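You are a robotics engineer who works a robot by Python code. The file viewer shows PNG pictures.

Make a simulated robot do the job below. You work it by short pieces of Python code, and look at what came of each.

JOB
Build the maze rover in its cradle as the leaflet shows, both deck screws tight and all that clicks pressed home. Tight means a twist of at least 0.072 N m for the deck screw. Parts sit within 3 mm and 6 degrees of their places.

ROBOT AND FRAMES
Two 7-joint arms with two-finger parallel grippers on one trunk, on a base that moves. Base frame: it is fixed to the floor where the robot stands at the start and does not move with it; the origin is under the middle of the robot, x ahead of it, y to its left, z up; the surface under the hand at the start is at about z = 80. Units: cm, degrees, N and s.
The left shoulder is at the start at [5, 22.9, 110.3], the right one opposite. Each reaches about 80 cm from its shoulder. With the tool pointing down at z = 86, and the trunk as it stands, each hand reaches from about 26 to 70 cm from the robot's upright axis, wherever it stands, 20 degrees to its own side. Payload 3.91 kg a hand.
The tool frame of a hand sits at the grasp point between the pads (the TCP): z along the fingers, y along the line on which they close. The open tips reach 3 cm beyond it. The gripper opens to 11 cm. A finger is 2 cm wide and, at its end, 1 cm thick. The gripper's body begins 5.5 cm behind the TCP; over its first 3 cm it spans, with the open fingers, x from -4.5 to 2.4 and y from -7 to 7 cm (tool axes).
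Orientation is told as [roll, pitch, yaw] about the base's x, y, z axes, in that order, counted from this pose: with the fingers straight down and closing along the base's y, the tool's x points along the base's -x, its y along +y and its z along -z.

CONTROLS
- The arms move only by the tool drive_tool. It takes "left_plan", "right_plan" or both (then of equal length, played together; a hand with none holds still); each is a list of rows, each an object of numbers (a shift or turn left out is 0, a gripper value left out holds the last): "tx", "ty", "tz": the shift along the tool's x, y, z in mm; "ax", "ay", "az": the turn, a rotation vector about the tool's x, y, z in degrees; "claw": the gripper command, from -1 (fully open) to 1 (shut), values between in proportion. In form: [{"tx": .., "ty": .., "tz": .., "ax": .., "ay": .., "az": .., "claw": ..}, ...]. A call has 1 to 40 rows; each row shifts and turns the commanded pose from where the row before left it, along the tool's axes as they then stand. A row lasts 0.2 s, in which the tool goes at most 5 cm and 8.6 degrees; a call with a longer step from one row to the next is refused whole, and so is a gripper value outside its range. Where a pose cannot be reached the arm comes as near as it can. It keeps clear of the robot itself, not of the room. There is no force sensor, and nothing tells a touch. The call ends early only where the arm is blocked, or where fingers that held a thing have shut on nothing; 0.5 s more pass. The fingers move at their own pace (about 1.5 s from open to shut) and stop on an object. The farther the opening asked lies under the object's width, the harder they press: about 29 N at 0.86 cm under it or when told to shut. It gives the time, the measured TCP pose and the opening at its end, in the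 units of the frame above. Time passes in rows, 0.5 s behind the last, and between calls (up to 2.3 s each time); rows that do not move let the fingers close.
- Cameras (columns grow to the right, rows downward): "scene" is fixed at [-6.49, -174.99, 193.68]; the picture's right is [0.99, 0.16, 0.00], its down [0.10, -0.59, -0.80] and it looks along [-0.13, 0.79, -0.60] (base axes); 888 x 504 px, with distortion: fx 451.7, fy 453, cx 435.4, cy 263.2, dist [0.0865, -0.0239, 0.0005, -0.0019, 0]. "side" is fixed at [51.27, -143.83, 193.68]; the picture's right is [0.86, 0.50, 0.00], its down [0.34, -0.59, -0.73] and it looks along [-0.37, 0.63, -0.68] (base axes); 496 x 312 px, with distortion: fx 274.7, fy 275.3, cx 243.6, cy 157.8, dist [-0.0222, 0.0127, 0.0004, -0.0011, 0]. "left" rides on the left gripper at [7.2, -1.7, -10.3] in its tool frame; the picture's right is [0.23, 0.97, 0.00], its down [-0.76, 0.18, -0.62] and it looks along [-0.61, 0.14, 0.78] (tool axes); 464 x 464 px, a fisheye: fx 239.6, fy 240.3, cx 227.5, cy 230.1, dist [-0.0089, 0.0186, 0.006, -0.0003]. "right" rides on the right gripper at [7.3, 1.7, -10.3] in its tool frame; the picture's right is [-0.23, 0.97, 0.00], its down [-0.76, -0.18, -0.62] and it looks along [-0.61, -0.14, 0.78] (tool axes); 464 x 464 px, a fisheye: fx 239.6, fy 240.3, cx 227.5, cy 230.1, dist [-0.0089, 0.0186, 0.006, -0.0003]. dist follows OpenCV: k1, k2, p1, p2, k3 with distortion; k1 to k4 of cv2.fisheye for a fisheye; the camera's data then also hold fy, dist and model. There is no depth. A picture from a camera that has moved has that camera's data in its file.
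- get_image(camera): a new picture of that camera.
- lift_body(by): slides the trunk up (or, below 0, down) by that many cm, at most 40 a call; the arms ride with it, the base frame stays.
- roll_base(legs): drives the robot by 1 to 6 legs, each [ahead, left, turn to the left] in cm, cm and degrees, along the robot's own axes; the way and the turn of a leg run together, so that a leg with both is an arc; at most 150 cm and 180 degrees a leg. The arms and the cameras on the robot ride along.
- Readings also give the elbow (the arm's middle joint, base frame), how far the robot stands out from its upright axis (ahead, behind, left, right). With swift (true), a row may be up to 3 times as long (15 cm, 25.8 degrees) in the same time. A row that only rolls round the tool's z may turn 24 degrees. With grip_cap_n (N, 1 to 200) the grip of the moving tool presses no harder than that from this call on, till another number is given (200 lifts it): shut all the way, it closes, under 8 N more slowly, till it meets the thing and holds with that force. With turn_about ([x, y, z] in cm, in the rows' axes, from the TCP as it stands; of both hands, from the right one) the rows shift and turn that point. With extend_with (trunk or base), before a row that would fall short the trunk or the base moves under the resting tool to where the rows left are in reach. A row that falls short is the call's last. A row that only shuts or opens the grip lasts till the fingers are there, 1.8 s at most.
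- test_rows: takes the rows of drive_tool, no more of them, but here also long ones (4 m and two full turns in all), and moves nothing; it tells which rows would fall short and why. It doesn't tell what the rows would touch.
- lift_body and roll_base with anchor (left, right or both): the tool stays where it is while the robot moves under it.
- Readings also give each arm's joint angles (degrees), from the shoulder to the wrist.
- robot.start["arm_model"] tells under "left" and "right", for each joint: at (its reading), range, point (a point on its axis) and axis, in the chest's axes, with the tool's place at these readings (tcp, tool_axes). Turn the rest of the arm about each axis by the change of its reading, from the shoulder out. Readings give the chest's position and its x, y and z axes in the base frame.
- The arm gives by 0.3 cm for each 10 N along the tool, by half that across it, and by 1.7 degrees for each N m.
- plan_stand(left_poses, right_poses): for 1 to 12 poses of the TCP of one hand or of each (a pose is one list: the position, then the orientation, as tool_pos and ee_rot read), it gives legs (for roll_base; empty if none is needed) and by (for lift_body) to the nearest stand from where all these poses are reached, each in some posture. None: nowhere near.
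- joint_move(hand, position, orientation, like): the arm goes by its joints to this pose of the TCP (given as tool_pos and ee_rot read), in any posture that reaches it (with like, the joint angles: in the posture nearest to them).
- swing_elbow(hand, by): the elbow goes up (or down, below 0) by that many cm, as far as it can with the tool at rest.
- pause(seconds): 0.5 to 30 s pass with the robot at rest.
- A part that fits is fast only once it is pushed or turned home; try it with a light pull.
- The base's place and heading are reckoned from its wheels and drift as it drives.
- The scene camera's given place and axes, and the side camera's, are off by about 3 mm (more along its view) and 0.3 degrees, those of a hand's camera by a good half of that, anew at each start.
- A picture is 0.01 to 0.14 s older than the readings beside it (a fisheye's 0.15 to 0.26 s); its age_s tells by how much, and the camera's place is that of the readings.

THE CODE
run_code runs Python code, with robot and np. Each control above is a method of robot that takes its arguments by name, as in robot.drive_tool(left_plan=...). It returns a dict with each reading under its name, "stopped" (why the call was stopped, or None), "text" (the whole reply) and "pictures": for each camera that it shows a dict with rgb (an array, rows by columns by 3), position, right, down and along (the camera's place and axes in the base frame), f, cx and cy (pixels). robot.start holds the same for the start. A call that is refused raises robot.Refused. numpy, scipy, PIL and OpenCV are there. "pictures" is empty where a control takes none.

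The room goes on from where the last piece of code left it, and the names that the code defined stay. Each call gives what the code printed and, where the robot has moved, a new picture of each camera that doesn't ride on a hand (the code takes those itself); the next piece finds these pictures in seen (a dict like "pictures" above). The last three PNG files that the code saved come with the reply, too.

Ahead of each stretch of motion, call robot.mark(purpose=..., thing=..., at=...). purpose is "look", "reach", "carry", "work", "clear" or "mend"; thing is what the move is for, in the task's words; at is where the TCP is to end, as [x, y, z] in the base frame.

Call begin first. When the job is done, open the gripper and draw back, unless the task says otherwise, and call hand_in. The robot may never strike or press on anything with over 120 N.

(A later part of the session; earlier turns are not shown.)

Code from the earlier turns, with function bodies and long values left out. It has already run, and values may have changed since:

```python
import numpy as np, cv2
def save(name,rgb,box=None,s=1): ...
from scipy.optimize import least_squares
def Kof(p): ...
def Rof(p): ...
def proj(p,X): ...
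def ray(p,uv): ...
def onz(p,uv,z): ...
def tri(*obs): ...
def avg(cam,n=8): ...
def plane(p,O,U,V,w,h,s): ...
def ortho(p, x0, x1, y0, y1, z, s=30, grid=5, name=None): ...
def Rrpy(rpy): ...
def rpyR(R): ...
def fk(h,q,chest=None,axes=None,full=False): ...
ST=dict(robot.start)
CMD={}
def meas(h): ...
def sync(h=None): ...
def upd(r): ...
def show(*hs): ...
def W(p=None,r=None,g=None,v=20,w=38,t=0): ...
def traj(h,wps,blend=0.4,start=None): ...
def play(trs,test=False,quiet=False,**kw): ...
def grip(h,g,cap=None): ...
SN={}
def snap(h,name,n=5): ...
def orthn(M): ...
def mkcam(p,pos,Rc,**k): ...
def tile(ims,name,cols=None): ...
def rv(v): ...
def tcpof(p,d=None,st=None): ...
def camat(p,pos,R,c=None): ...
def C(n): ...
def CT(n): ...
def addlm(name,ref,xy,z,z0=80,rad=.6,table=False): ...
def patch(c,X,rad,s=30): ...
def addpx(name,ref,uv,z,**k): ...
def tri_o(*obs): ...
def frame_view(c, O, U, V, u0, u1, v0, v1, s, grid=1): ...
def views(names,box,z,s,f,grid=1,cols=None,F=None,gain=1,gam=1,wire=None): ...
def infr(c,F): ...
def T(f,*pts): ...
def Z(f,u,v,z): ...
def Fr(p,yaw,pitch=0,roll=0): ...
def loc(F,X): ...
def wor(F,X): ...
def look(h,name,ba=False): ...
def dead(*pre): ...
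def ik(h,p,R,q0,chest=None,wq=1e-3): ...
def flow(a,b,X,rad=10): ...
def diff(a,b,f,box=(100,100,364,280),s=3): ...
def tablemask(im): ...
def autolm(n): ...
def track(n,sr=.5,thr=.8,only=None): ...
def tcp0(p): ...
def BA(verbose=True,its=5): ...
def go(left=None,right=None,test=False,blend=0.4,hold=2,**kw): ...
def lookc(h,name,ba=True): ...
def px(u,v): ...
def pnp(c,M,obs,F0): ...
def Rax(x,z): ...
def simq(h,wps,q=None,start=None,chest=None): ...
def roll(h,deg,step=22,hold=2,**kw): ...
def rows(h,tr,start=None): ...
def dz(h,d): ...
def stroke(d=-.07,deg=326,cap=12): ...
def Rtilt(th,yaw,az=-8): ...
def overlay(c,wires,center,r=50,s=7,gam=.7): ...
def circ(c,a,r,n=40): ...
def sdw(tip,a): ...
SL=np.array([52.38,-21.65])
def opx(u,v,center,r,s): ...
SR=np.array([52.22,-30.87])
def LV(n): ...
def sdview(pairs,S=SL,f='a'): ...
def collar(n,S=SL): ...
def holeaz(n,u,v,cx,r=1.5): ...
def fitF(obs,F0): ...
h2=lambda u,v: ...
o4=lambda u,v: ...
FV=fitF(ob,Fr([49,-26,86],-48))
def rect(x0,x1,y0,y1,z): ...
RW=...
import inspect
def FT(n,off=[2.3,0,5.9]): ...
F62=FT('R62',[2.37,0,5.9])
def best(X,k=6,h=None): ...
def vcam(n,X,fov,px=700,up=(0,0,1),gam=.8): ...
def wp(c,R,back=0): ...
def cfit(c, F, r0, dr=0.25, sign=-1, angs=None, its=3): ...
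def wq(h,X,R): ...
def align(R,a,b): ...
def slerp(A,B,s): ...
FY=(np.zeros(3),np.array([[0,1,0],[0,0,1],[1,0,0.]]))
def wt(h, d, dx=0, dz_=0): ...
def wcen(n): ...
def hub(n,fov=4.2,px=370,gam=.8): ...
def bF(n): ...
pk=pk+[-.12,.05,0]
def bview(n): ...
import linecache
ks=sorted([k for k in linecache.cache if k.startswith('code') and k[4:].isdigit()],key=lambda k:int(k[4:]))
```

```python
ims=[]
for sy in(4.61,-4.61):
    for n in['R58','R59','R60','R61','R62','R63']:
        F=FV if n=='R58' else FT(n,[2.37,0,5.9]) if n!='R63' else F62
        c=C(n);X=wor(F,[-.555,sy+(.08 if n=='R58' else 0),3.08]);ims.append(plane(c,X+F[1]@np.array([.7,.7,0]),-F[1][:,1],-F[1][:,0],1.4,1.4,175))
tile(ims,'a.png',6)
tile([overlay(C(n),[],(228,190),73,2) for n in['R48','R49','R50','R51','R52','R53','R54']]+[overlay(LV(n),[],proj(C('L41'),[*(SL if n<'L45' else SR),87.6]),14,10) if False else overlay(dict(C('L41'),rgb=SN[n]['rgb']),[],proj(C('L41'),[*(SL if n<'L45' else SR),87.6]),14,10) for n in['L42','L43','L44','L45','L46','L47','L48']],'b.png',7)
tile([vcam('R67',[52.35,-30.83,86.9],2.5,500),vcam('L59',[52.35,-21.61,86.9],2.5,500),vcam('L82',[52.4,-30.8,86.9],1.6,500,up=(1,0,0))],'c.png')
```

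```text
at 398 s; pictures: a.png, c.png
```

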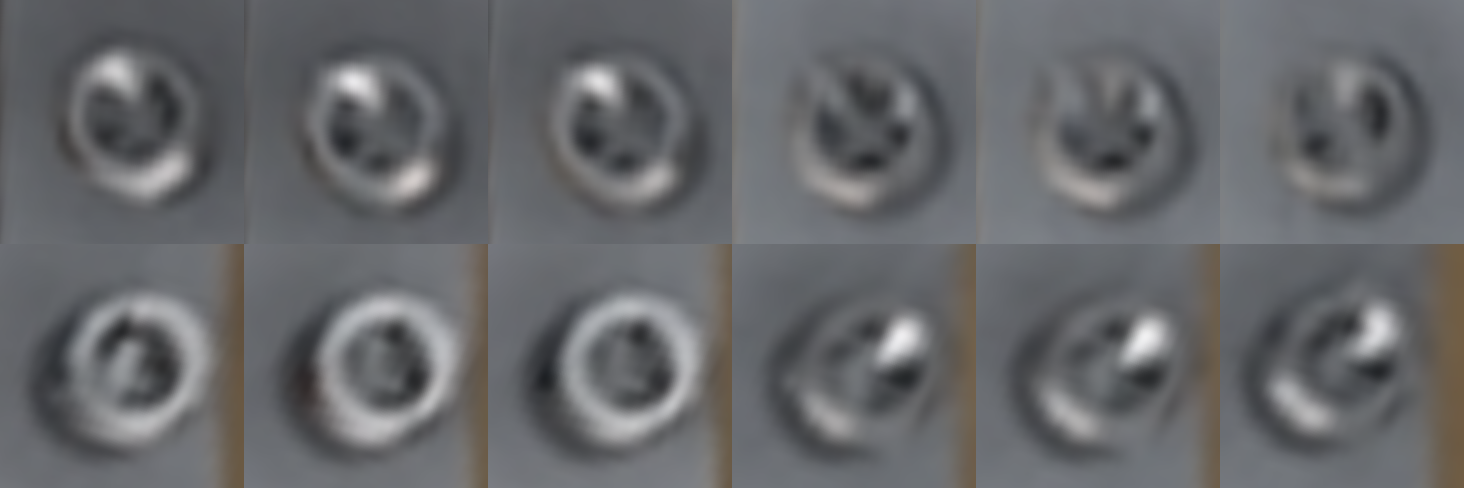

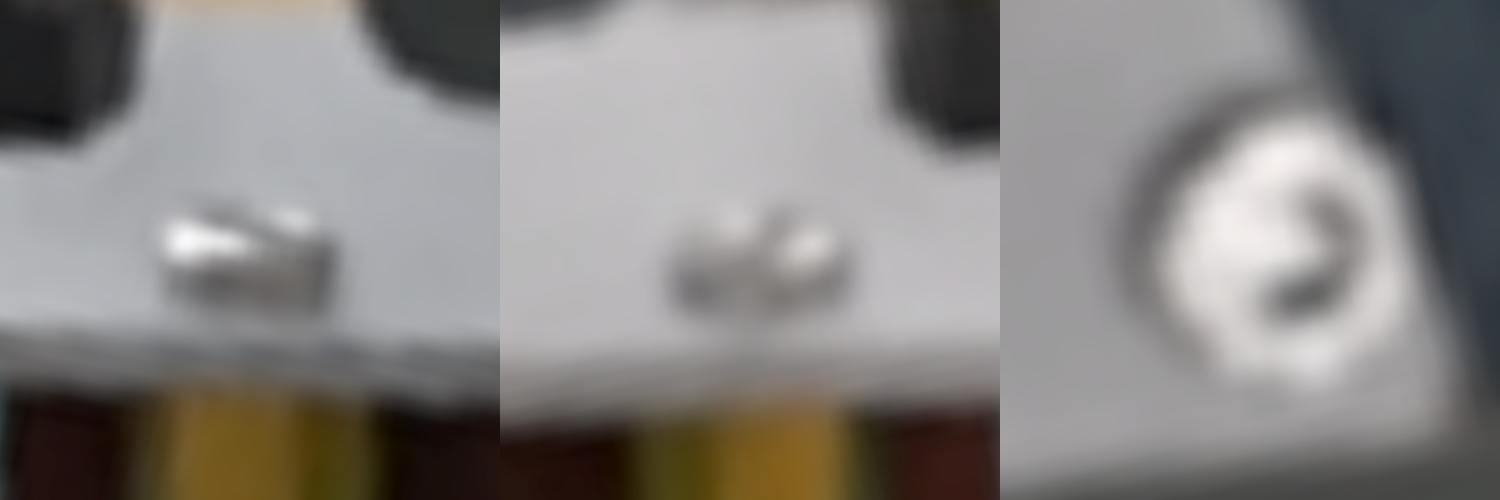

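```python
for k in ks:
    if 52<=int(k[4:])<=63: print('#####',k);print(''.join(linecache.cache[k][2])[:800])
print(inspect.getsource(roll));print(SN['R43']['cmd'][0],SN['R42']['cmd'][0])
tile([overlay(C(n),[],(228,190),73,2) for n in['R48','R49','R50','R51','R52','R53','R54']],'b.png',4)
tile([overlay(dict(C('L41'),rgb=SN[n]['rgb']),[],proj(C('L41'),[*(SL if n<'L45' else SR),87.6]),14,12) for n in['L41','L42','L43','L44','L45','L46','L47','L48']],'a.png',4)
```

```text
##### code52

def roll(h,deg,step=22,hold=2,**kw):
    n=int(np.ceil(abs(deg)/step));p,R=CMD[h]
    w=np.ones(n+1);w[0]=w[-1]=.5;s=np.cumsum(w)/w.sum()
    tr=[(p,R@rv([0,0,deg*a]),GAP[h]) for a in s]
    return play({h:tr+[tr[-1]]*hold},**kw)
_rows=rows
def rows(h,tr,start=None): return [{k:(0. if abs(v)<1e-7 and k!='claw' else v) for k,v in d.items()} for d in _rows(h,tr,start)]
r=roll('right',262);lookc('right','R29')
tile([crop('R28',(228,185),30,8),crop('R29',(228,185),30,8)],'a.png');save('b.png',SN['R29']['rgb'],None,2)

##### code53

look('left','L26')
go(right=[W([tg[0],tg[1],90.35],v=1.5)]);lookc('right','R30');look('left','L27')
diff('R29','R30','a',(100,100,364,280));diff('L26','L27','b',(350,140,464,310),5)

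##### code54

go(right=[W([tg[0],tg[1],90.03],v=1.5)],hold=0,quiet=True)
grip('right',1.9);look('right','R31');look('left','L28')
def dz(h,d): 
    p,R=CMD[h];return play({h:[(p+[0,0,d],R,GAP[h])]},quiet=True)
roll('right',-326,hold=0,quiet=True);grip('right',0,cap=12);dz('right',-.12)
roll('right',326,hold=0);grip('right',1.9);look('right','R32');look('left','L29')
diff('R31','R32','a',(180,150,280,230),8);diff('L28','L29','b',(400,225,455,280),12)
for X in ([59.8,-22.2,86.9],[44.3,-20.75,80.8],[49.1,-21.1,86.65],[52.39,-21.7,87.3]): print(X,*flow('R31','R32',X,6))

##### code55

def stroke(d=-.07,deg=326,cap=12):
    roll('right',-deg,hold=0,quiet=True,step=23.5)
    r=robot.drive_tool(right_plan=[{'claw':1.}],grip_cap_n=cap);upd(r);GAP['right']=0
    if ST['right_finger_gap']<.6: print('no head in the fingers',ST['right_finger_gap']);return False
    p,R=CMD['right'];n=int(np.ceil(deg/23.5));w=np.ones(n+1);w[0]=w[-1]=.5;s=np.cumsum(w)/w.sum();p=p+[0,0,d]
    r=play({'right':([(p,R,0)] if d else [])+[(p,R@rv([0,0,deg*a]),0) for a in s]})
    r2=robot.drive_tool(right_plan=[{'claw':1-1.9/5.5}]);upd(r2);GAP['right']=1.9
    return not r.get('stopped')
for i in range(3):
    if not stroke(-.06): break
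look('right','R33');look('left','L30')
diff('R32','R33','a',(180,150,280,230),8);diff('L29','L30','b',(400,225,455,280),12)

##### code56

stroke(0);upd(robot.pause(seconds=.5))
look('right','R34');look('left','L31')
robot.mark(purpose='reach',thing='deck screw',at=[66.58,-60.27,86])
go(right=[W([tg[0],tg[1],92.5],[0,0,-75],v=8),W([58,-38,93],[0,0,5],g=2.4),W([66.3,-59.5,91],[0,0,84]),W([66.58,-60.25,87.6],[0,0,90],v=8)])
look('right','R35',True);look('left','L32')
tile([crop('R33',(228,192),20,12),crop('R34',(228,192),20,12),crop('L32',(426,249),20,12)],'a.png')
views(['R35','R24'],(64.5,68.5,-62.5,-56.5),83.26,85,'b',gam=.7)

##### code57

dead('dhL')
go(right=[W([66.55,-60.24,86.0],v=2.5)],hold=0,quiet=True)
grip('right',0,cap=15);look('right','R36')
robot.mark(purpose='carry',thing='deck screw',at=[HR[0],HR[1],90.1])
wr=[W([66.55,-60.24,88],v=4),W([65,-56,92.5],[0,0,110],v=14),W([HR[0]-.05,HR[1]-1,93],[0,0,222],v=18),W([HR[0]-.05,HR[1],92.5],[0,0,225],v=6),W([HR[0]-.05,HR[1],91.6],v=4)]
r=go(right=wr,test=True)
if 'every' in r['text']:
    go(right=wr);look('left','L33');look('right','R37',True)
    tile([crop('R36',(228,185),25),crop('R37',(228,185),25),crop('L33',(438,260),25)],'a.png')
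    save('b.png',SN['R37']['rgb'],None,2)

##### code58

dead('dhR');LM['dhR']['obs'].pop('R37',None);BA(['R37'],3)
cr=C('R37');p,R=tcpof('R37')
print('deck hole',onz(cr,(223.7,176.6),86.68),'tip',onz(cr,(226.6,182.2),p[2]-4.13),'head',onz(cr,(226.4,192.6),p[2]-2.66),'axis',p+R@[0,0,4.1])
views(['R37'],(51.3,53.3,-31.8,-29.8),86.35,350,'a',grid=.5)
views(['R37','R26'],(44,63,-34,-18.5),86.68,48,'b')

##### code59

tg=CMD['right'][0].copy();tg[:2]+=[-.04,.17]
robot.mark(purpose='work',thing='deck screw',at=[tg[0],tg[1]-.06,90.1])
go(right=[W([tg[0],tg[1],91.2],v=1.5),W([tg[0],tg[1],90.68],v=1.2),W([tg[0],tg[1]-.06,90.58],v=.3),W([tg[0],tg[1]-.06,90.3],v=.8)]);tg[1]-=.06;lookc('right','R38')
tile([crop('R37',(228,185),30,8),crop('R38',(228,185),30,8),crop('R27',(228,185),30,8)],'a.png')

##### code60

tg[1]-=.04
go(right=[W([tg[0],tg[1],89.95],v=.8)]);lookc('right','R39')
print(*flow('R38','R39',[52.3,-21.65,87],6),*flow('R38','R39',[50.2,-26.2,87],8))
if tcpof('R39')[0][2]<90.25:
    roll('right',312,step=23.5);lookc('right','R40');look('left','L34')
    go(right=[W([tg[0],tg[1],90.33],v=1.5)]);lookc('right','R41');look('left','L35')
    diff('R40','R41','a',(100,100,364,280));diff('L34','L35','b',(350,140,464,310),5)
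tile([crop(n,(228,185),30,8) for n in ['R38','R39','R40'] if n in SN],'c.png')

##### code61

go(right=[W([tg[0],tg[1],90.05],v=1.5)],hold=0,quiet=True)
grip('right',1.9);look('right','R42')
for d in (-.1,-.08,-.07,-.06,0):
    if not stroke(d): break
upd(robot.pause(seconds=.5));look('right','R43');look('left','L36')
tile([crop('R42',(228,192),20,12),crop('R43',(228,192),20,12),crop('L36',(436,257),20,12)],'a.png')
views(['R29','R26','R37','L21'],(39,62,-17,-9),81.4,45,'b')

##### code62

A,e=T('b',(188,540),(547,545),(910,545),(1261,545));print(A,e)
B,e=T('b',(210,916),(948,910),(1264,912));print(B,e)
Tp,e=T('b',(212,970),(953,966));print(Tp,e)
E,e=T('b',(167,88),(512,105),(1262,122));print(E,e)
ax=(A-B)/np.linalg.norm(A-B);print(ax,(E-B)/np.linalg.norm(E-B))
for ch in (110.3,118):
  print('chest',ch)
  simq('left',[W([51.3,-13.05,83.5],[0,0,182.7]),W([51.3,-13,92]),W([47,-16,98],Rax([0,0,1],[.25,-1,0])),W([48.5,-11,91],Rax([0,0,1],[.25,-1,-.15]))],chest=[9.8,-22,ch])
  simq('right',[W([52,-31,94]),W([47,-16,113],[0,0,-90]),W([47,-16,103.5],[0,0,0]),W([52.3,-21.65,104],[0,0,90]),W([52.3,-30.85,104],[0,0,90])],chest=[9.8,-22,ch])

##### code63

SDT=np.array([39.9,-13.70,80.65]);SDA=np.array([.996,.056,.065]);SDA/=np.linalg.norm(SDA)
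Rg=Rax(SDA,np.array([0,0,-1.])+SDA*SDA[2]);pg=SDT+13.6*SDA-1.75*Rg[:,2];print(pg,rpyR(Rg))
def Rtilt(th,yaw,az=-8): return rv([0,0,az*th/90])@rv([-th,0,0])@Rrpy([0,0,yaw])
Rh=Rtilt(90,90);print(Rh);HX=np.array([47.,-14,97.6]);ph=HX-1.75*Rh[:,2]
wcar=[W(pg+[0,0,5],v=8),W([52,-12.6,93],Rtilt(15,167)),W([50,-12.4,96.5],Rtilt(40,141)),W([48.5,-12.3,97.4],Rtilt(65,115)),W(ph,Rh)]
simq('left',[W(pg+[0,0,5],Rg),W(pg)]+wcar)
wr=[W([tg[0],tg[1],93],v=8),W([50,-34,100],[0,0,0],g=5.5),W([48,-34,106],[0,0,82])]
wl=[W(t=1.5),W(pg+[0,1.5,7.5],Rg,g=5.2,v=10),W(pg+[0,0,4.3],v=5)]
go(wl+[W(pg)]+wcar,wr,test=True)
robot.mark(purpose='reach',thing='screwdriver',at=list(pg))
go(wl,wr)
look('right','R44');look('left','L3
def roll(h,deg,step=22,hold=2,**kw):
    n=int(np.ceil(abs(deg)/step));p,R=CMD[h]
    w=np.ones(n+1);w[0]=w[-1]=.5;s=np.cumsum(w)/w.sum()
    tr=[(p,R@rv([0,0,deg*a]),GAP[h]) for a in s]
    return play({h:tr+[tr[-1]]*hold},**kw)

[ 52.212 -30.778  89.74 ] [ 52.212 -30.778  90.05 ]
at 398 s; pictures: b.png, a.png
```

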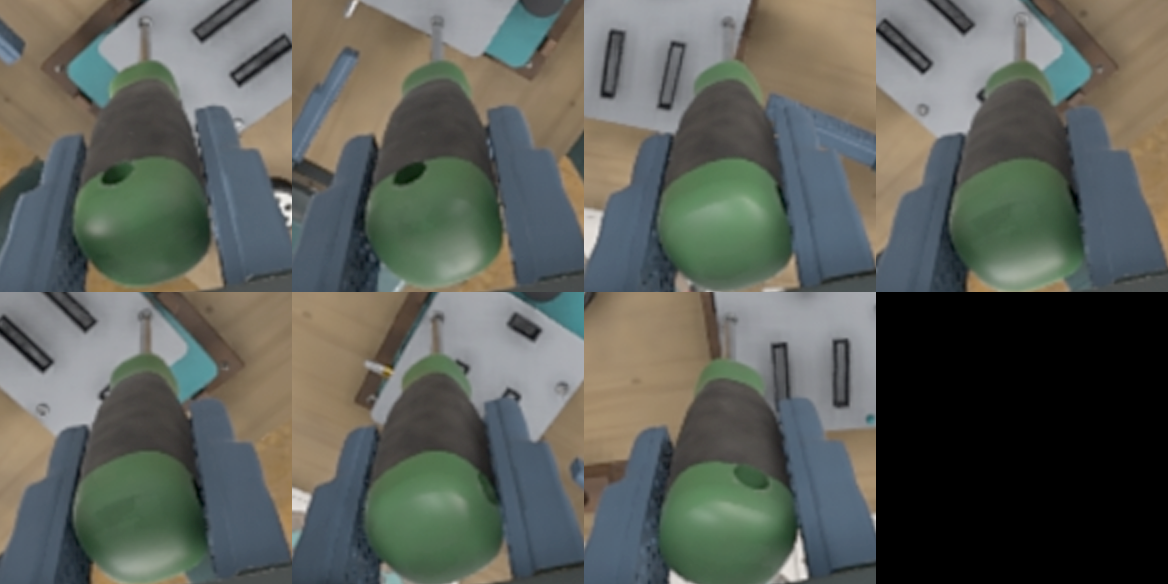

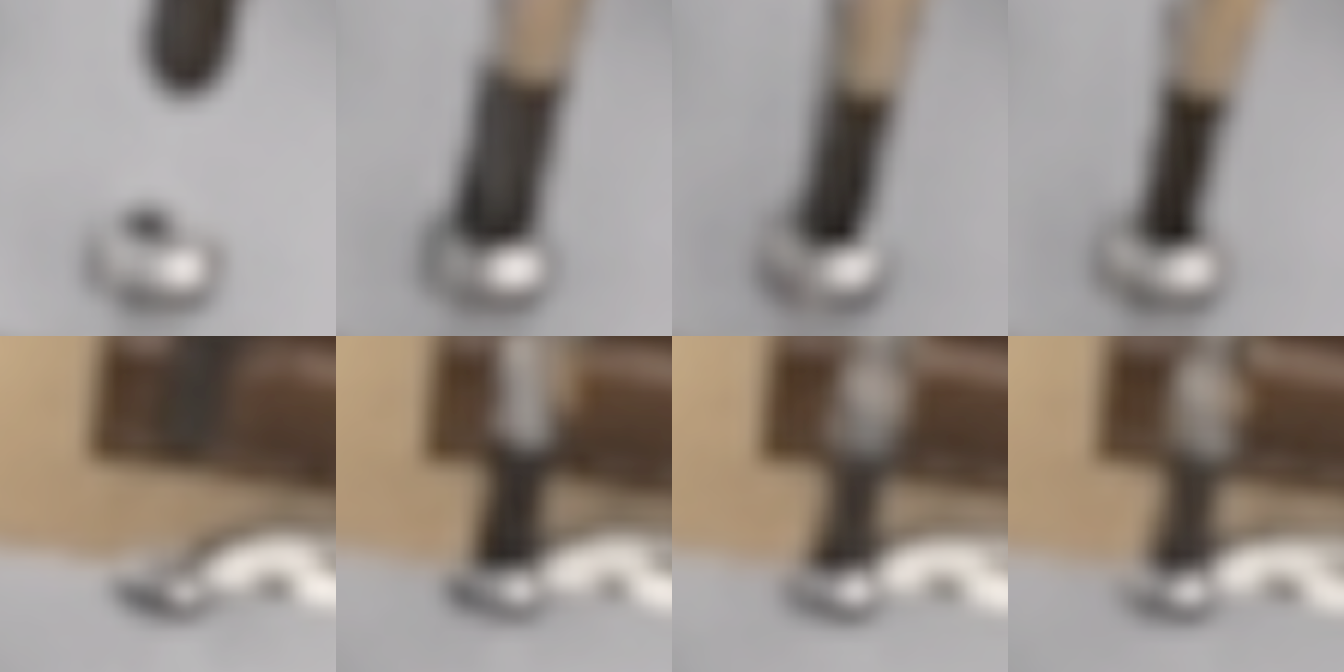

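```python
lw=[W(CMD['left'][0]+[0,0,5],None,6.3,v=9),W([52,-5,98],None,7,v=16)]
rw=[W(t=.9),W([53,-34,93.5],[0,-5,96],2.2,v=10),W([52.4,-30.85,91.3],[0,0,100],1.9,v=5)]
r=go(left=lw,right=rw,test=True)
if 'every row' in r['text']:
    robot.mark(purpose='mend',thing='deck screw (recheck after the mishap)',at=[52.4,-30.85,89.75])
    go(left=lw,right=rw,hold=3)
    look('left','L83',True);look('right','R92',True)
    tile([cv2.resize(SN['R92']['rgb'][0:300,60:400][::-1,::-1],None,fx=2.2,fy=2.2,interpolation=cv2.INTER_CUBIC),vcam('L83',[53,-26.2,86.5],22,700)],'a.png',2)
    views(['R92','L82'],(50.9,53.9,-32.3,-29.3),86.9,220,'b',gam=.8,grid=.5)
```

```text
19 rows: every row is in reach
left pos [51.88 -4.95 97.73] rot [0.1, 29.9, 179.9] gap 6.98 err [-0.12  0.05 -0.27] [-0.261 -0.249 -0.049] q [  95.   24.  -86.  126. -112.   98.   99.]
right pos [ 52.3  -30.75  91.25] rot [0.0, 0.2, 100.1] gap 1.94 err [-0.1   0.1  -0.05] [-0.197 -0.035  0.1  ] q [ 105.   54. -108.  119.   95.  -81.  -37.]
t 402.4 chest [12.86, -9.12, 110.39] base [12.51, -9.08, -0.1]
L83 tracked 14
L83 14 med 0.35 BA-cmd [-0.089 -0.082 -0.1  ] [-0.02   0.065 -0.01 ] []
L83 tcp [51.911 -5.082 97.9  ] [  0.074  29.813 179.737] minus cmd [-0.089 -0.082 -0.1  ]
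R92 tracked 4
R92 4 med 0.34 BA-cmd [-0.08   0.109  0.033] [0.012 0.014 0.005] [('t3', 1.0)]
R92 tcp [ 52.32  -30.741  91.333] [-0.053  0.209 99.961] minus cmd [-0.08   0.109  0.033]
at 402 s; pictures: scene, side, a.png, b.png
```

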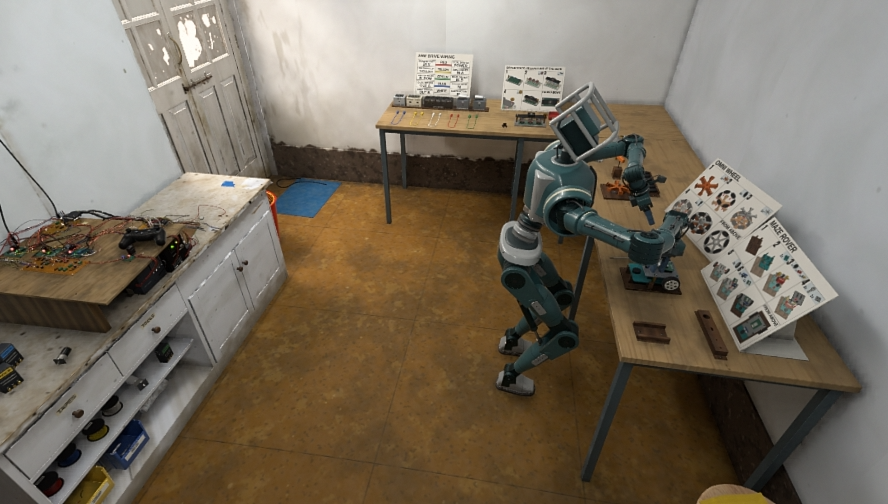

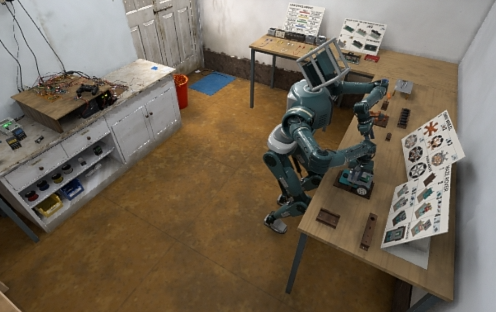

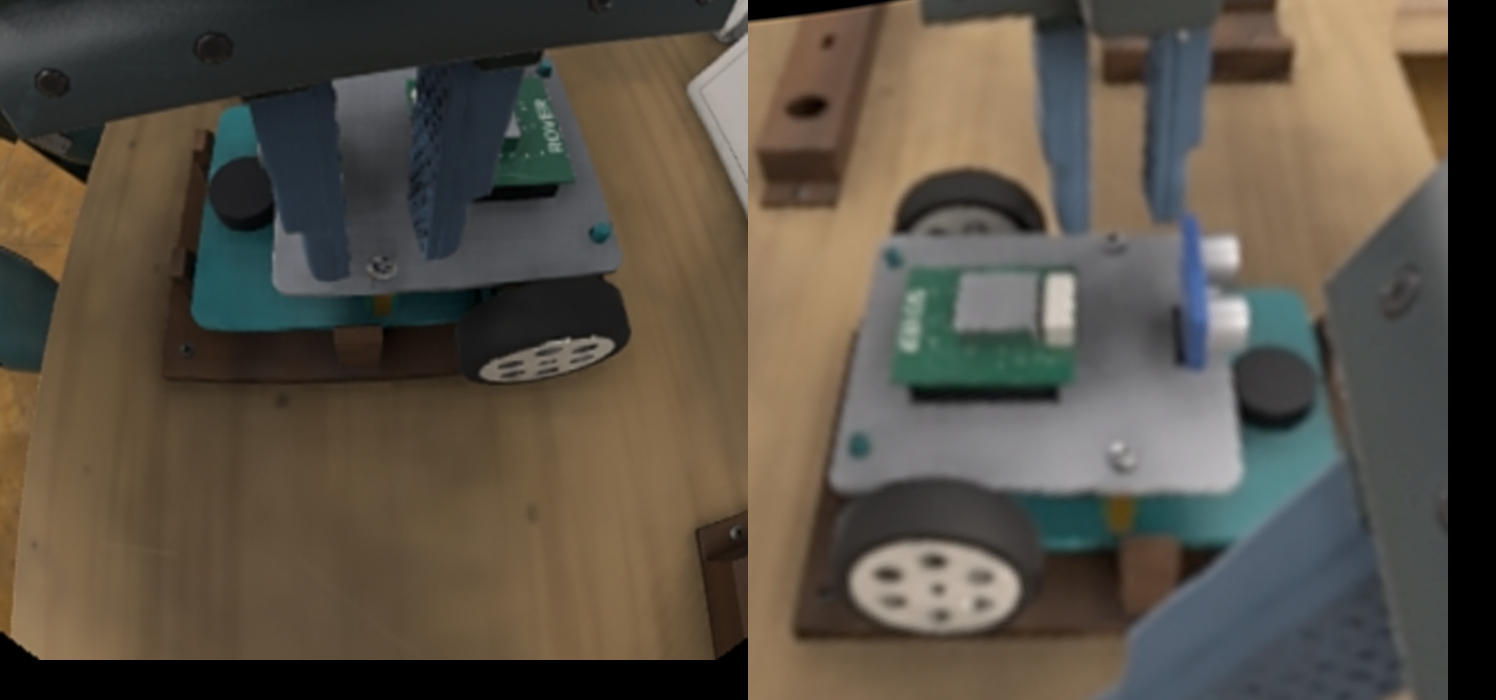

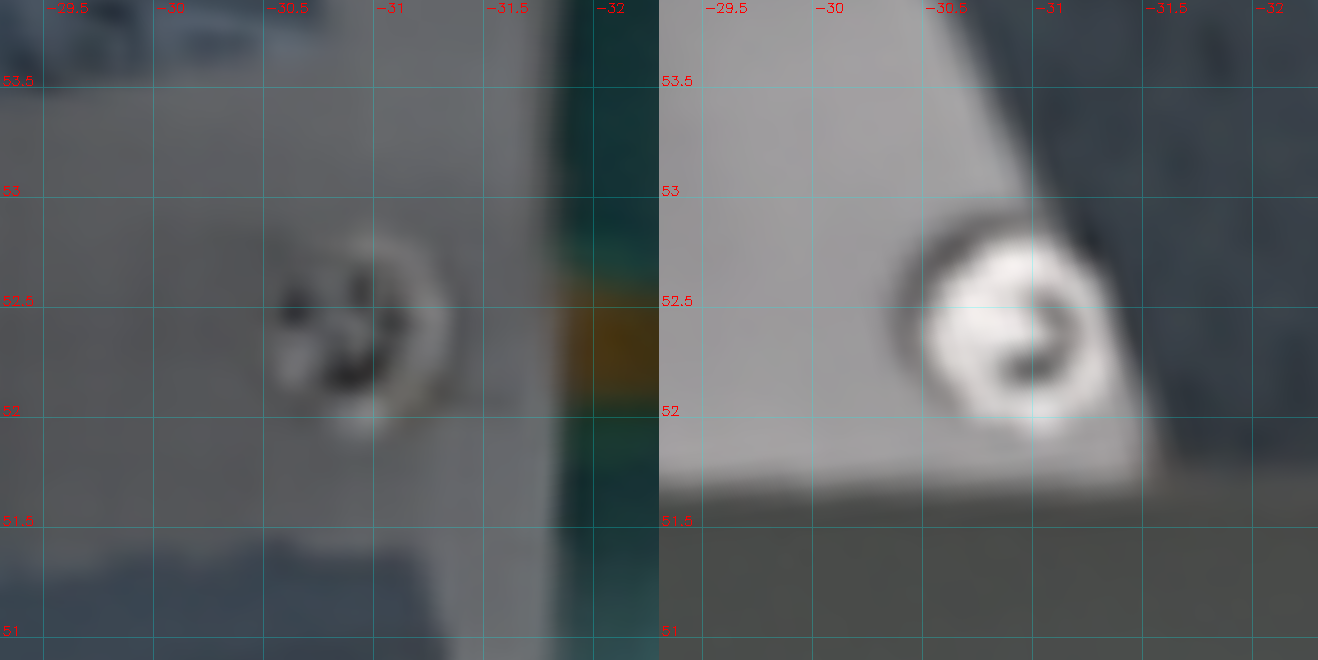

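```python
go(right=[W([52.44,-30.99,89.72],v=3)],hold=2)
lookc('right','R93');look('left','L84',False)
grip('right',0,cap=24)
if .65<ST['right_finger_gap']<.95:
    lookc('right','R94',False)
    roll('right',40,step=8);lookc('right','R95');look('left','L85',False)
    grip('right',1.9);lookc('right','R96');look('left','L86',False)
    views(['R93','R94','R95','R96'],(51.4,53.4,-31.9,-29.9),86.95,180,'b',gam=.7,grid=.5)
    tile([vcam(n,[53,-26.2,86.5],22,490) for n in('L84','L85','L86')],'a.png')
    diff('L84','L86','c',(300,90,464,260),4)
```

```text
right pos [ 52.34 -30.93  89.69] rot [0.0, 0.2, 100.1] gap 1.94 err [-0.1   0.06 -0.03] [-0.197 -0.035  0.1  ] q [ 103.   54. -109.  119.   93.  -80.  -37.]
t 403.9 chest [12.86, -9.12, 110.39] base [12.51, -9.08, -0.1]
R93 5 med 0.32 BA-cmd [-0.066  0.043  0.043] [ 0.002 -0.03  -0.031] []
R93 tcp [ 52.374 -30.947  89.763] [-0.076  0.208 99.975]
L84 tracked 14
L84 tcp [51.946 -4.98  97.924] [  0.05   29.878 179.744] minus cmd [-0.054  0.02  -0.076]
right pos [ 52.35 -30.93  89.7 ] rot [0.0, 0.2, 100.1] gap 0.8 err [-0.09  0.06 -0.02] [-0.197 -0.035  0.1  ] q [ 103.   55. -109.  119.   93.  -80.  -37.]
t 404.9 chest [12.86, -9.12, 110.39] base [12.51, -9.08, -0.1]
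R94 tcp [ 52.294 -30.897  89.703] [ -0.06    0.203 100.006]
right pos [ 52.31 -30.87  89.79] rot [0.3, 0.2, 59.9] gap 0.75 err [-0.13  0.12  0.07] [-0.023  0.36  -0.101] q [ 103.   54. -108.  118.   93.  -80.    2.]
t 406.6 chest [12.89, -9.02, 110.34] base [12.5, -9.08, -0.1]
R95 6 med 0.21 BA-cmd [-0.072  0.074  0.063] [-0.047 -0.044  0.207] []
R95 tcp [ 52.368 -30.916  89.783] [ 0.215  0.243 60.1  ]
L85 tracked 14
L85 tcp [51.924 -4.989 97.928] [  0.058  29.939 179.764] minus cmd [-0.076  0.011 -0.072]
right pos [ 52.43 -31.1   89.68] rot [-0.1, -0.1, 59.8] gap 1.87 err [-0.01 -0.11 -0.04] [ 0.036 -0.137 -0.2  ] q [ 102.   55. -108.  118.   92.  -80.    3.]
t 407.2 chest [12.93, -9.03, 110.34] base [12.51, -9.08, -0.1]
R96 7 med 0.13 BA-cmd [ 0.014 -0.006  0.01 ] [ 0.037  0.01  -0.068] [('aR6_0', 2.7)]
R96 tcp [ 52.454 -30.996  89.73 ] [-0.028 -0.082 59.726]
L86 tracked 14
L86 tcp [51.936 -4.999 97.924] [  0.052  29.928 179.767] minus cmd [-0.064  0.001 -0.076]
at 407 s; pictures: scene, side, b.png, a.png, c.png
```

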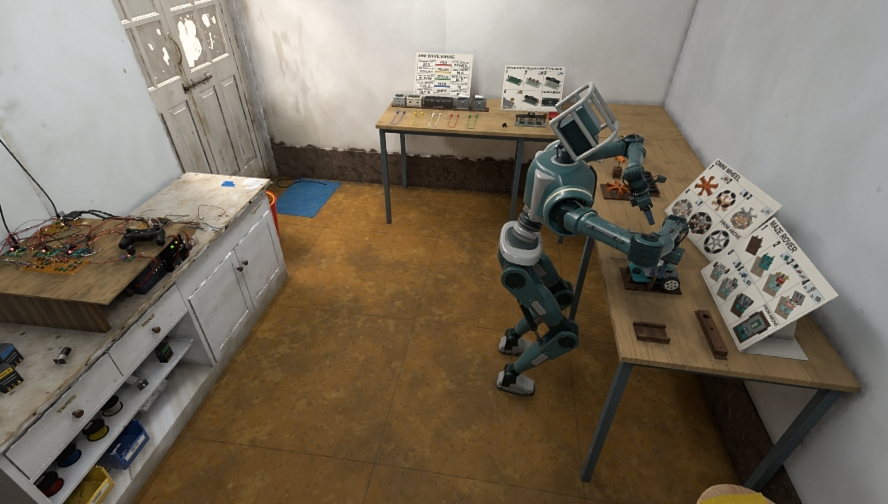

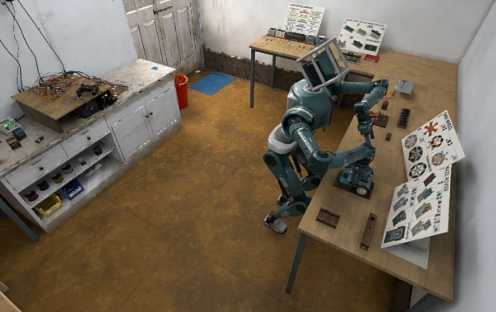

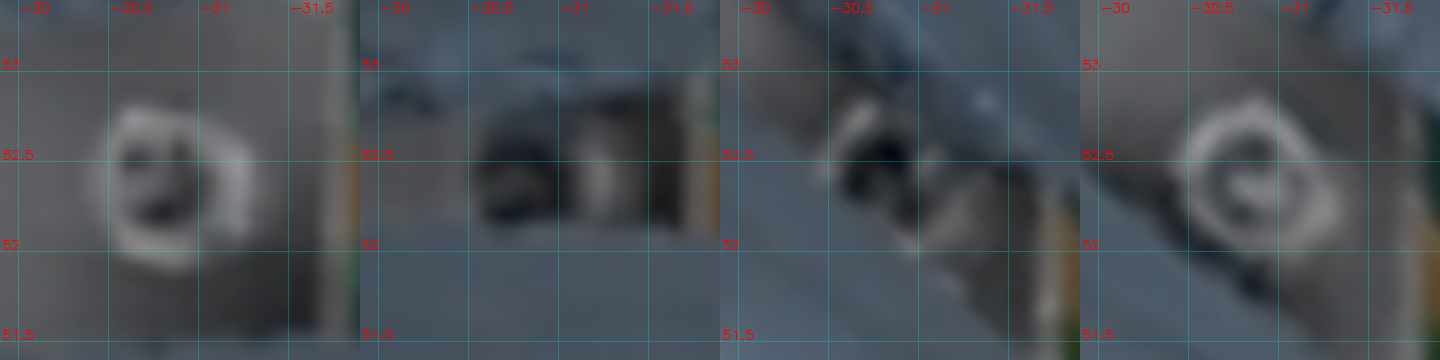

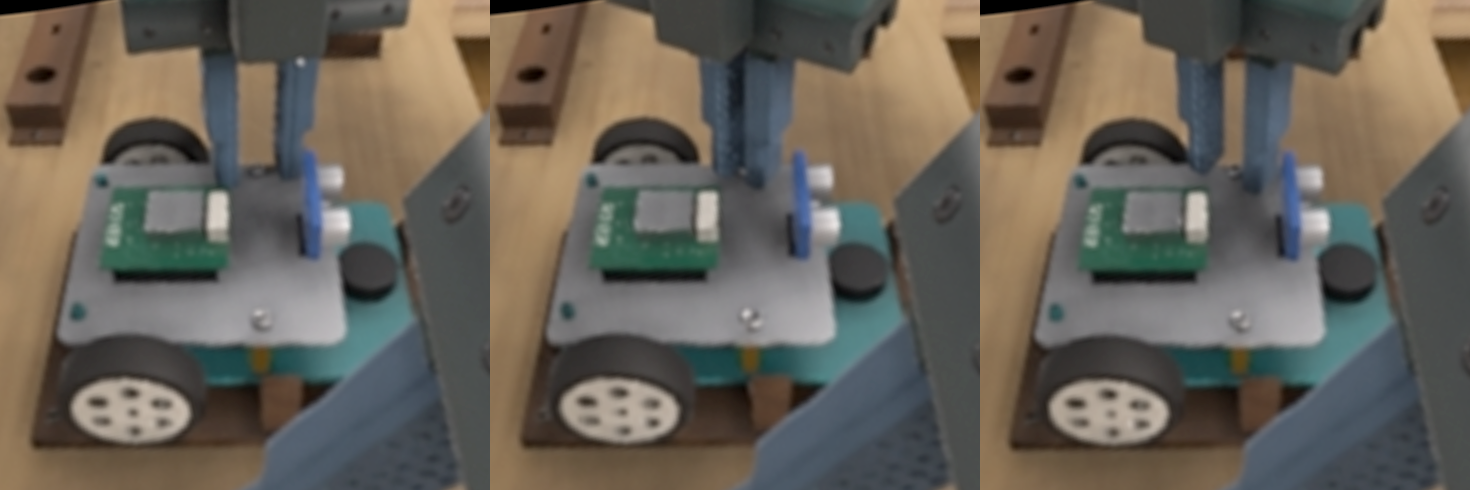

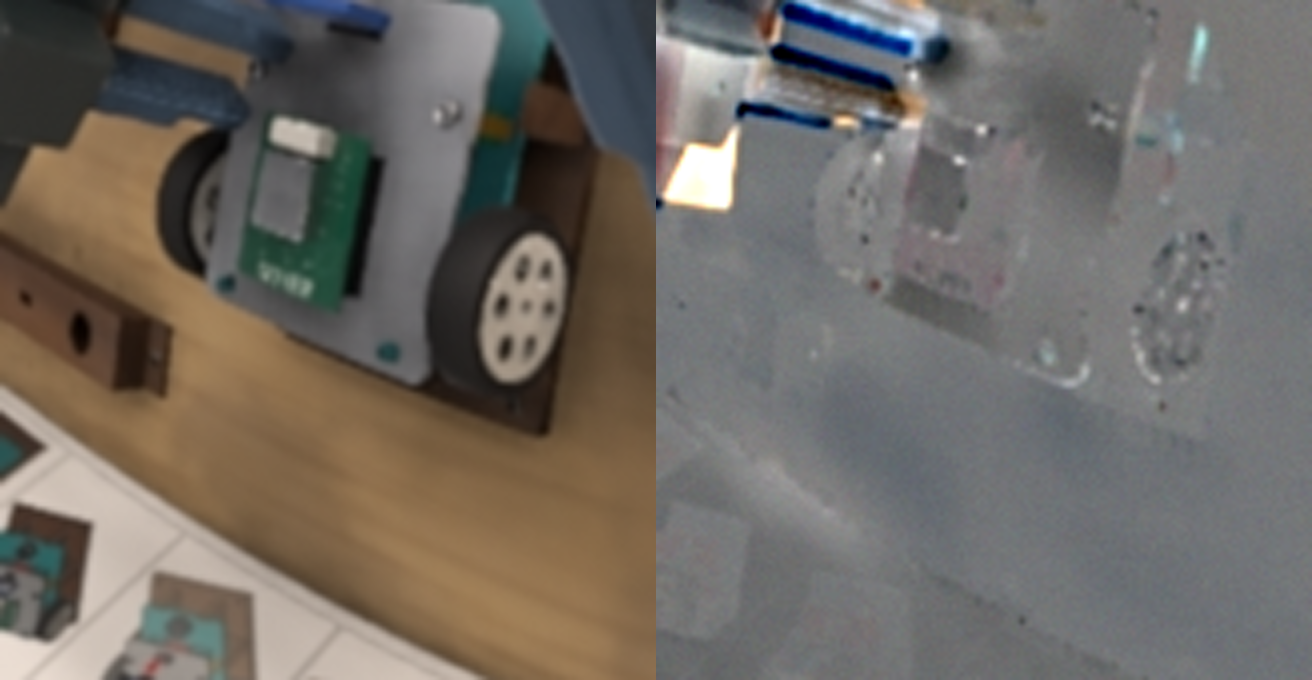

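```python
for n in['R93','R94','R95','R96','R48','R49','R50','R52','R53','R54']: print(n,SN[n]['q'],SN[n]['tcp'],np.round(rpyR(SN[n]['R']),2),np.round(rpyR(SN[n]['cmd'][1]),2))
def lk(a,b,pts,w=13):
    g=lambda n:cv2.resize(cv2.cvtColor(SN[n]['rgb'],cv2.COLOR_RGB2GRAY),None,fx=3,fy=3,interpolation=cv2.INTER_CUBIC)
    p=np.float32(np.array(pts)*3+1).reshape(-1,1,2);q,st,e=cv2.calcOpticalFlowPyrLK(g(a),g(b),p,None,winSize=(w*3,w*3),maxLevel=2)
    return (q.reshape(-1,2)-1)/3,e.ravel()
P=np.array([[59.9,-22.3,86.9],[59.9,-30.3,86.9],[57.6,-18.6,85.1],[47.3,-26.3,84.7],[49.1,-20.9,86.6],[59.1,-23.8,88],[50.1,-24,89.9]])
Q=np.array([[61.55,-21,80.9],[62.4,-19.9,80.5],[66.5,-45.5,82.4],[51.4,-19.9,83.5]])
for b in('L85','L86'):
    c=C('L84');uv=proj(c,np.r_[P,Q]);q,e=lk('L84',b,uv)
    print(b,np.round([onz(c,q[i],X[2])[:2]-X[:2] for i,X in enumerate(np.r_[P,Q])],3).tolist())
tile([cv2.resize(SN[n]['rgb'][::-1,::-1],None,fx=1.6,fy=1.6,interpolation=cv2.INTER_CUBIC) for n in('R95','R96')],'a.png',2)
diff('L45','L48','b',(90,110,330,280),3);diff('L41','L44','c',(90,110,330,280),3)
```

```text
R93 [103.0, 54.5, -108.6, 118.7, 92.6, -79.6, -37.2] [ 52.34 -30.93  89.69] [  0.    0.2 100.1] [  0.   0. 100.]
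R94 [103.0, 54.6, -108.6, 118.7, 92.6, -79.5, -37.2] [ 52.35 -30.93  89.7 ] [  0.    0.2 100.1] [  0.   0. 100.]
R95 [102.6, 54.4, -108.2, 118.2, 93.0, -79.9, 2.5] [ 52.31 -30.87  89.79] [ 0.3  0.2 59.9] [ 0.  0. 60.]
R96 [102.5, 54.6, -108.2, 118.4, 92.5, -79.5, 2.6] [ 52.43 -31.1   89.68] [-0.1 -0.1 59.8] [ 0.  0. 60.]
R48 [101.2, 12.5, -78.7, 89.0, 101.0, -103.8, -161.2] [ 52.25 -21.61 105.07] [   0.1   -0.3 -119.9] [   0.    0. -120.]
R49 [107.8, 13.2, -87.1, 89.2, 107.2, -97.2, -53.1] [ 52.26 -21.47 105.05] [ -0.1   0.2 130.5] [  0.   0. 130.]
R50 [116.2, 12.9, -97.9, 89.2, 115.4, -89.0, 48.9] [ 52.35 -21.51 104.88] [-0.2 -0.2 25.4] [ 0.  0. 25.]
R52 [105.4, 29.4, -84.2, 100.0, 105.8, -100.5, -77.3] [ 52.3  -30.87 104.94] [  0.   -0.1 149.9] [  0.   0. 150.]
R53 [113.2, 29.7, -94.1, 100.5, 111.0, -93.7, 30.4] [ 52.16 -30.87 104.87] [ 0.  -0.1 40.4] [ 0.  0. 40.]
R54 [116.8, 29.4, -98.9, 100.4, 113.9, -90.4, 63.9] [ 52.14 -30.87 104.66] [0.2 0.3 5.3] [0. 0. 5.]
L85 [[0.028, -0.033], [0.047, 0.0], [0.049, -0.006], [-0.018, 0.032], [0.053, -0.015], [0.09, -0.036], [0.024, -0.019], [0.054, -0.051], [0.057, 0.006], [0.044, 0.026], [0.063, 0.069]]
L86 [[0.002, -0.026], [0.019, -0.019], [0.01, -0.001], [-0.03, 0.007], [0.03, -0.019], [0.039, -0.035], [-0.028, -0.021], [0.018, -0.026], [0.037, 0.02], [0.032, 0.001], [0.003, 0.024]]
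at 407 s; pictures: a.png, b.png, c.png
```

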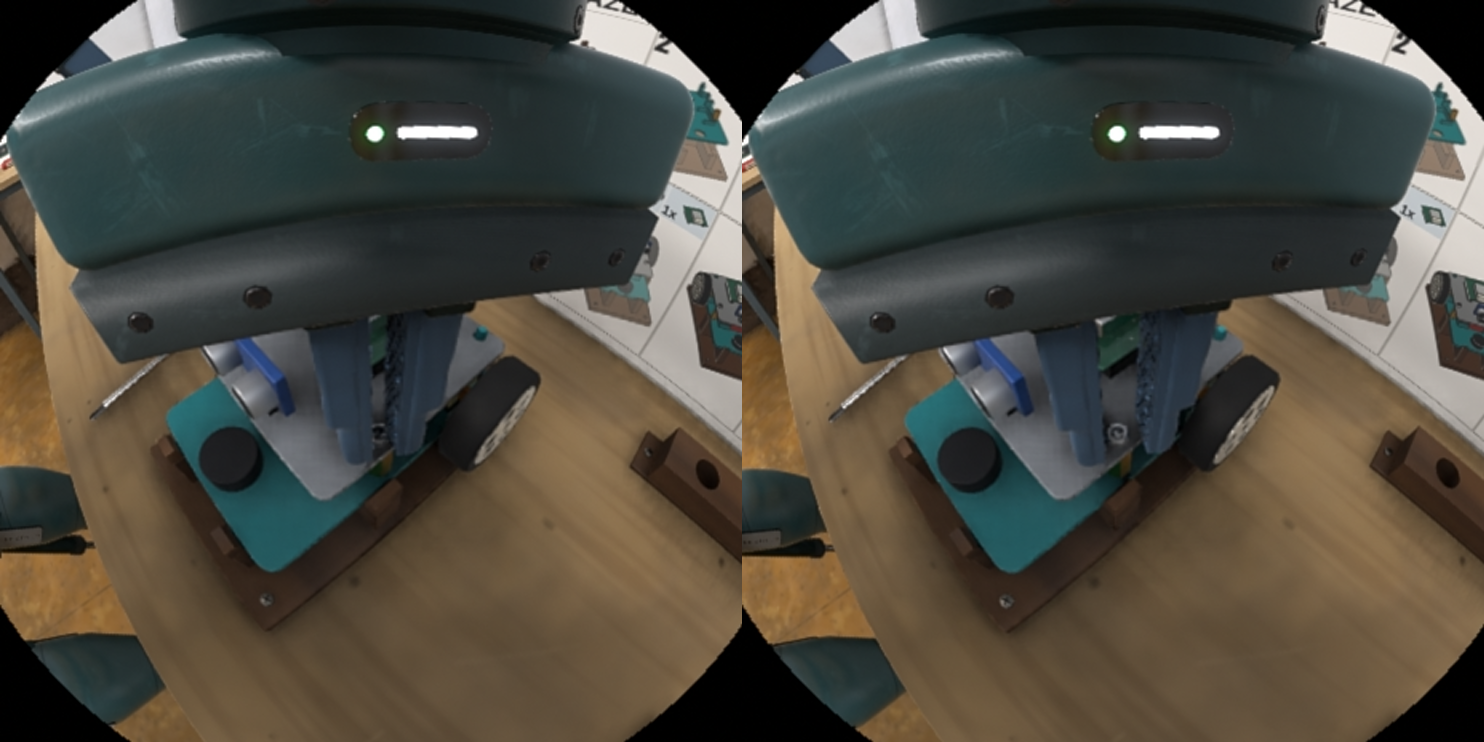

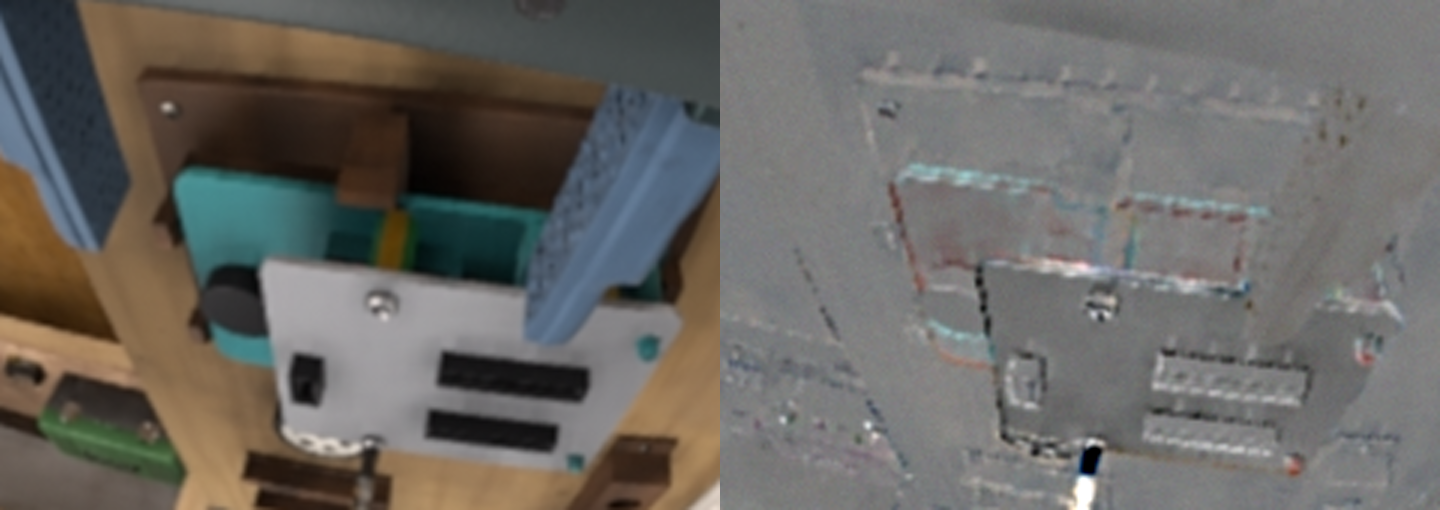

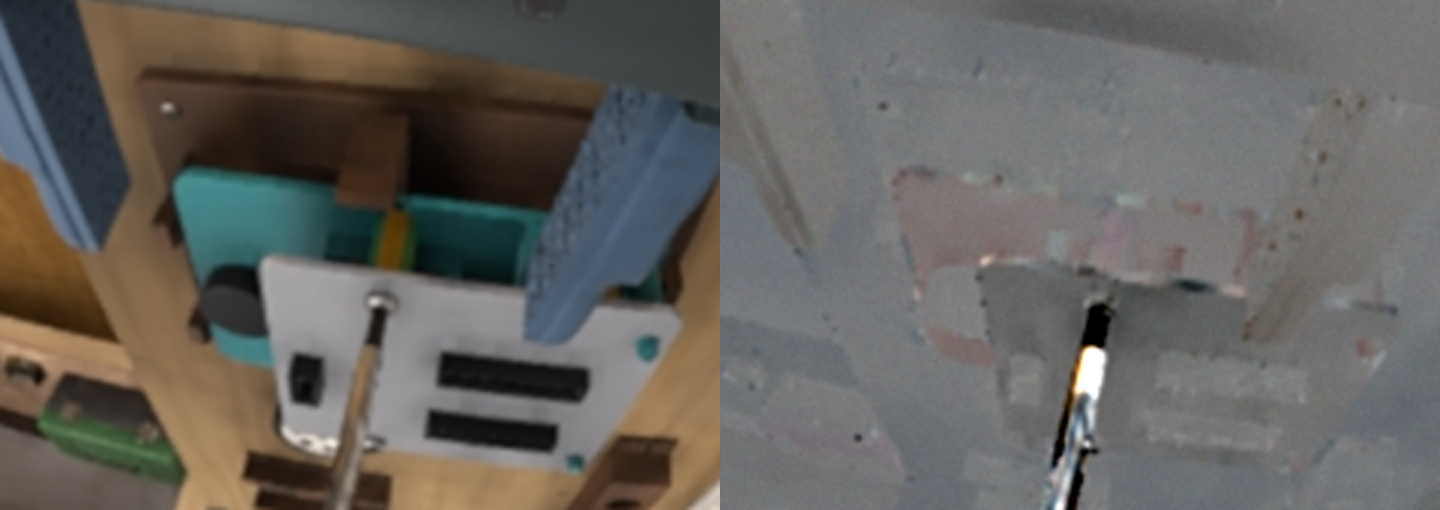

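```python
c=C('R95');g=cv2.cvtColor(c['rgb'],cv2.COLOR_RGB2GRAY)
F2=lambda u,v:np.array([463-(u+.5)/1.6+.5,463-(v+.5)/1.6+.5])
pts=[(266,600,80.95),(270,628,80.5),(353,582,80.04),(548,523,80.04),(648,451,80.6),(632,464,80.3),(662,433,81.5),(681,431,82.4),(709,470,82.4),(93,416,80.5),(105,490,80.04),(170,455,84.2),(222,541,84.2),(385,482,84.2),(325,498,86.6),(272,570,83.8),(168,413,83.8),(230,459,84.7),(482,334,86.9),(290,412,88),(252,348,89.9),(496,430,85),(622,318,80.1),(118,348,80.04),(580,583,80.04),(92,410,80.4)]
uv=np.array([F2(u,v) for u,v,z in pts]);X=np.array([onz(c,uv[i],p[2]) for i,p in enumerate(pts)])
uv2=np.array([F2(694,216),F2(672,213),F2(666,88),F2(690,145),F2(700,320),F2(660,290)]);X2=[]
for w in uv2:
    d=ray(c,w);n_=np.array([.866,0,-.5]);t=(np.array([72.6,-30,80])-c['position'])@n_/(d@n_);X2.append(c['position']+t*d)
uv3=np.array([F2(30,430),F2(50,590),F2(90,610),F2(15,400)]);X3=[onz(c,w,0) for w in uv3]
uv=np.r_[uv,uv2,uv3];X=np.r_[X,X2,X3]
q,e=lk('R95','R96',uv,15);p0,R0=tcpof('R95')
f=lambda x:(proj(camat(SN['R95'],p0+x[:3],rv(x[3:])@R0),X)-q).ravel()
s=least_squares(f,np.zeros(6),loss='soft_l1',f_scale=.1);sd=np.sqrt(np.diag(np.linalg.inv(s.jac.T@s.jac)))*1.48*np.median(abs(s.fun))
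print(s.x,sd,np.round(np.linalg.norm(s.fun.reshape(-1,2),axis=1),2))
ims=[plane(C(n),np.array([x+.6,y+.6,87.02]),[0,-1,0],[-1,0,0],1.2,1.2,300) for n,x,y in(('R92',52.39,-30.92),('R93',52.36,-30.88),('R96',52.38,-30.9),('L82',52.39,-30.9))]
tile([cv2.normalize(i,None,0,255,cv2.NORM_MINMAX) for i in ims],'a.png')
```

```text
[ 0.088 -0.071 -0.036  0.114 -0.339 -0.426] [0.005 0.006 0.007 0.03  0.022 0.014] [0.12 0.76 0.27 0.1  0.13 0.13 0.03 0.04 0.07 0.07 0.13 0.13 0.04 0.09 0.37 0.3  0.49 0.06 2.84 0.11 0.35 1.23 0.2  2.32 0.95 0.07 0.08 0.07 2.69
 2.34 0.14 0.34 0.08 0.32 0.14 0.44]
at 407 s; pictures: a.png
```

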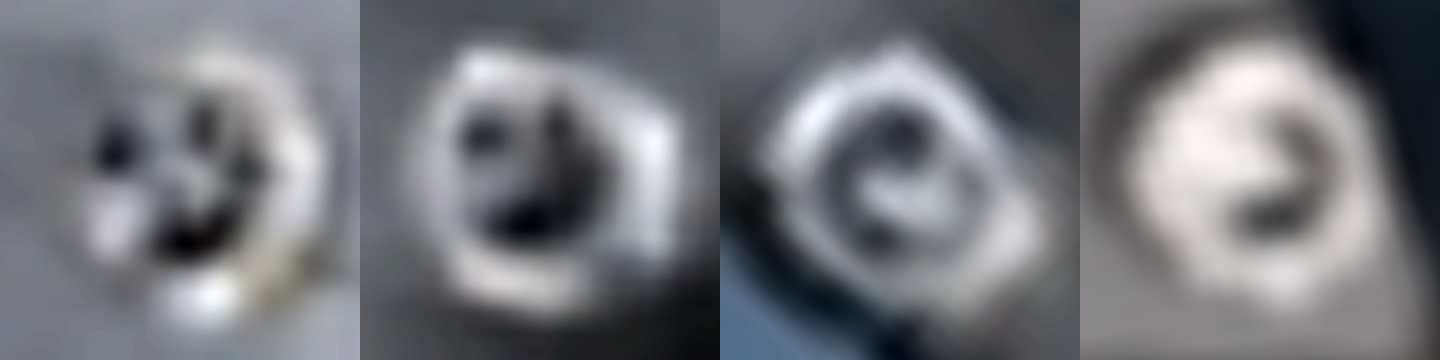

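```python
robot.mark(purpose='clear',thing='maze rover',at=[49,-41,97])
go(right=[W([52.44,-30.99,93.8],v=7),W([49,-41,97],[0,-25,66],8.5,v=14)],hold=3,grip_cap_n=200)
look('right','R97',True);look('left','L87',True)
tile([vcam('R97',[53,-26.2,86],22,740),vcam('L87',[53,-26.2,86],22,740)],'a.png',2)
F=Fr([52.94,-26.22,83.88],0)
sw=[[(-2.72-.26,y,6.07),(-2.72+.26,y,6.07),(-2.72+.26,y,4.0),(-2.72-.26,y,4.0),(-2.72-.26,y,6.07)] for y in(-2.28,2.28)]+[[(x,-2.28,6.07),(x,2.28,6.07)] for x in(-2.98,-2.46)]
bw=[[(3.5+a*2.63,b*2.46,4.1) for a,b in((1,1),(1,-1),(-1,-1),(-1,1),(1,1))]]
ww=[circ([4.61,y,1.22],[0,1,0],2.26) for y in(-7.7,7.7)]
def dens(w): w=np.array(w,float);return np.concatenate([np.linspace(w[i],w[i+1],8) for i in range(len(w)-1)])
WW=[wor(F,dens(w)) for w in [RW[0],RW[1]]+sw+bw+ww]
tile([overlay(C(n),WW,proj(C(n),[53,-26.2,86]),92,4)[::-1,::-1] for n in('R97','L87')],'b.png')
s=avg('scene');s0=robot.start['pictures']['scene']
tile([cv2.resize(i['rgb'][130:380,570:800],None,fx=3.2,fy=3.2,interpolation=cv2.INTER_CUBIC) for i in(s0,s)],'c.png')
```

```text
right pos [ 49.09 -41.03  96.88] rot [0.2, -25.0, 65.9] gap 8.5 err [ 0.09 -0.03 -0.12] [ 0.074  0.166 -0.015] q [ 108.   90. -100.  123.  108.  -76.  -34.]
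t 409.9 chest [12.8, -9.19, 110.28] base [12.51, -9.08, -0.1]
R97 tracked 11
R97 11 med 0.24 BA-cmd [ 0.022 -0.049 -0.043] [ 0.035 -0.016  0.007] [('aR11_0', 1.5)]
R97 tcp [ 49.022 -41.049  96.957] [  0.157 -24.986  65.889] minus cmd [ 0.022 -0.049 -0.043]
L87 tracked 13
L87 13 med 0.21 BA-cmd [-0.096 -0.082 -0.094] [-0.004  0.055  0.014] []
L87 tcp [51.904 -5.082 97.906] [  0.055  29.873 179.787] minus cmd [-0.096 -0.082 -0.094]
at 410 s; pictures: scene, side, a.png, b.png, c.png
```

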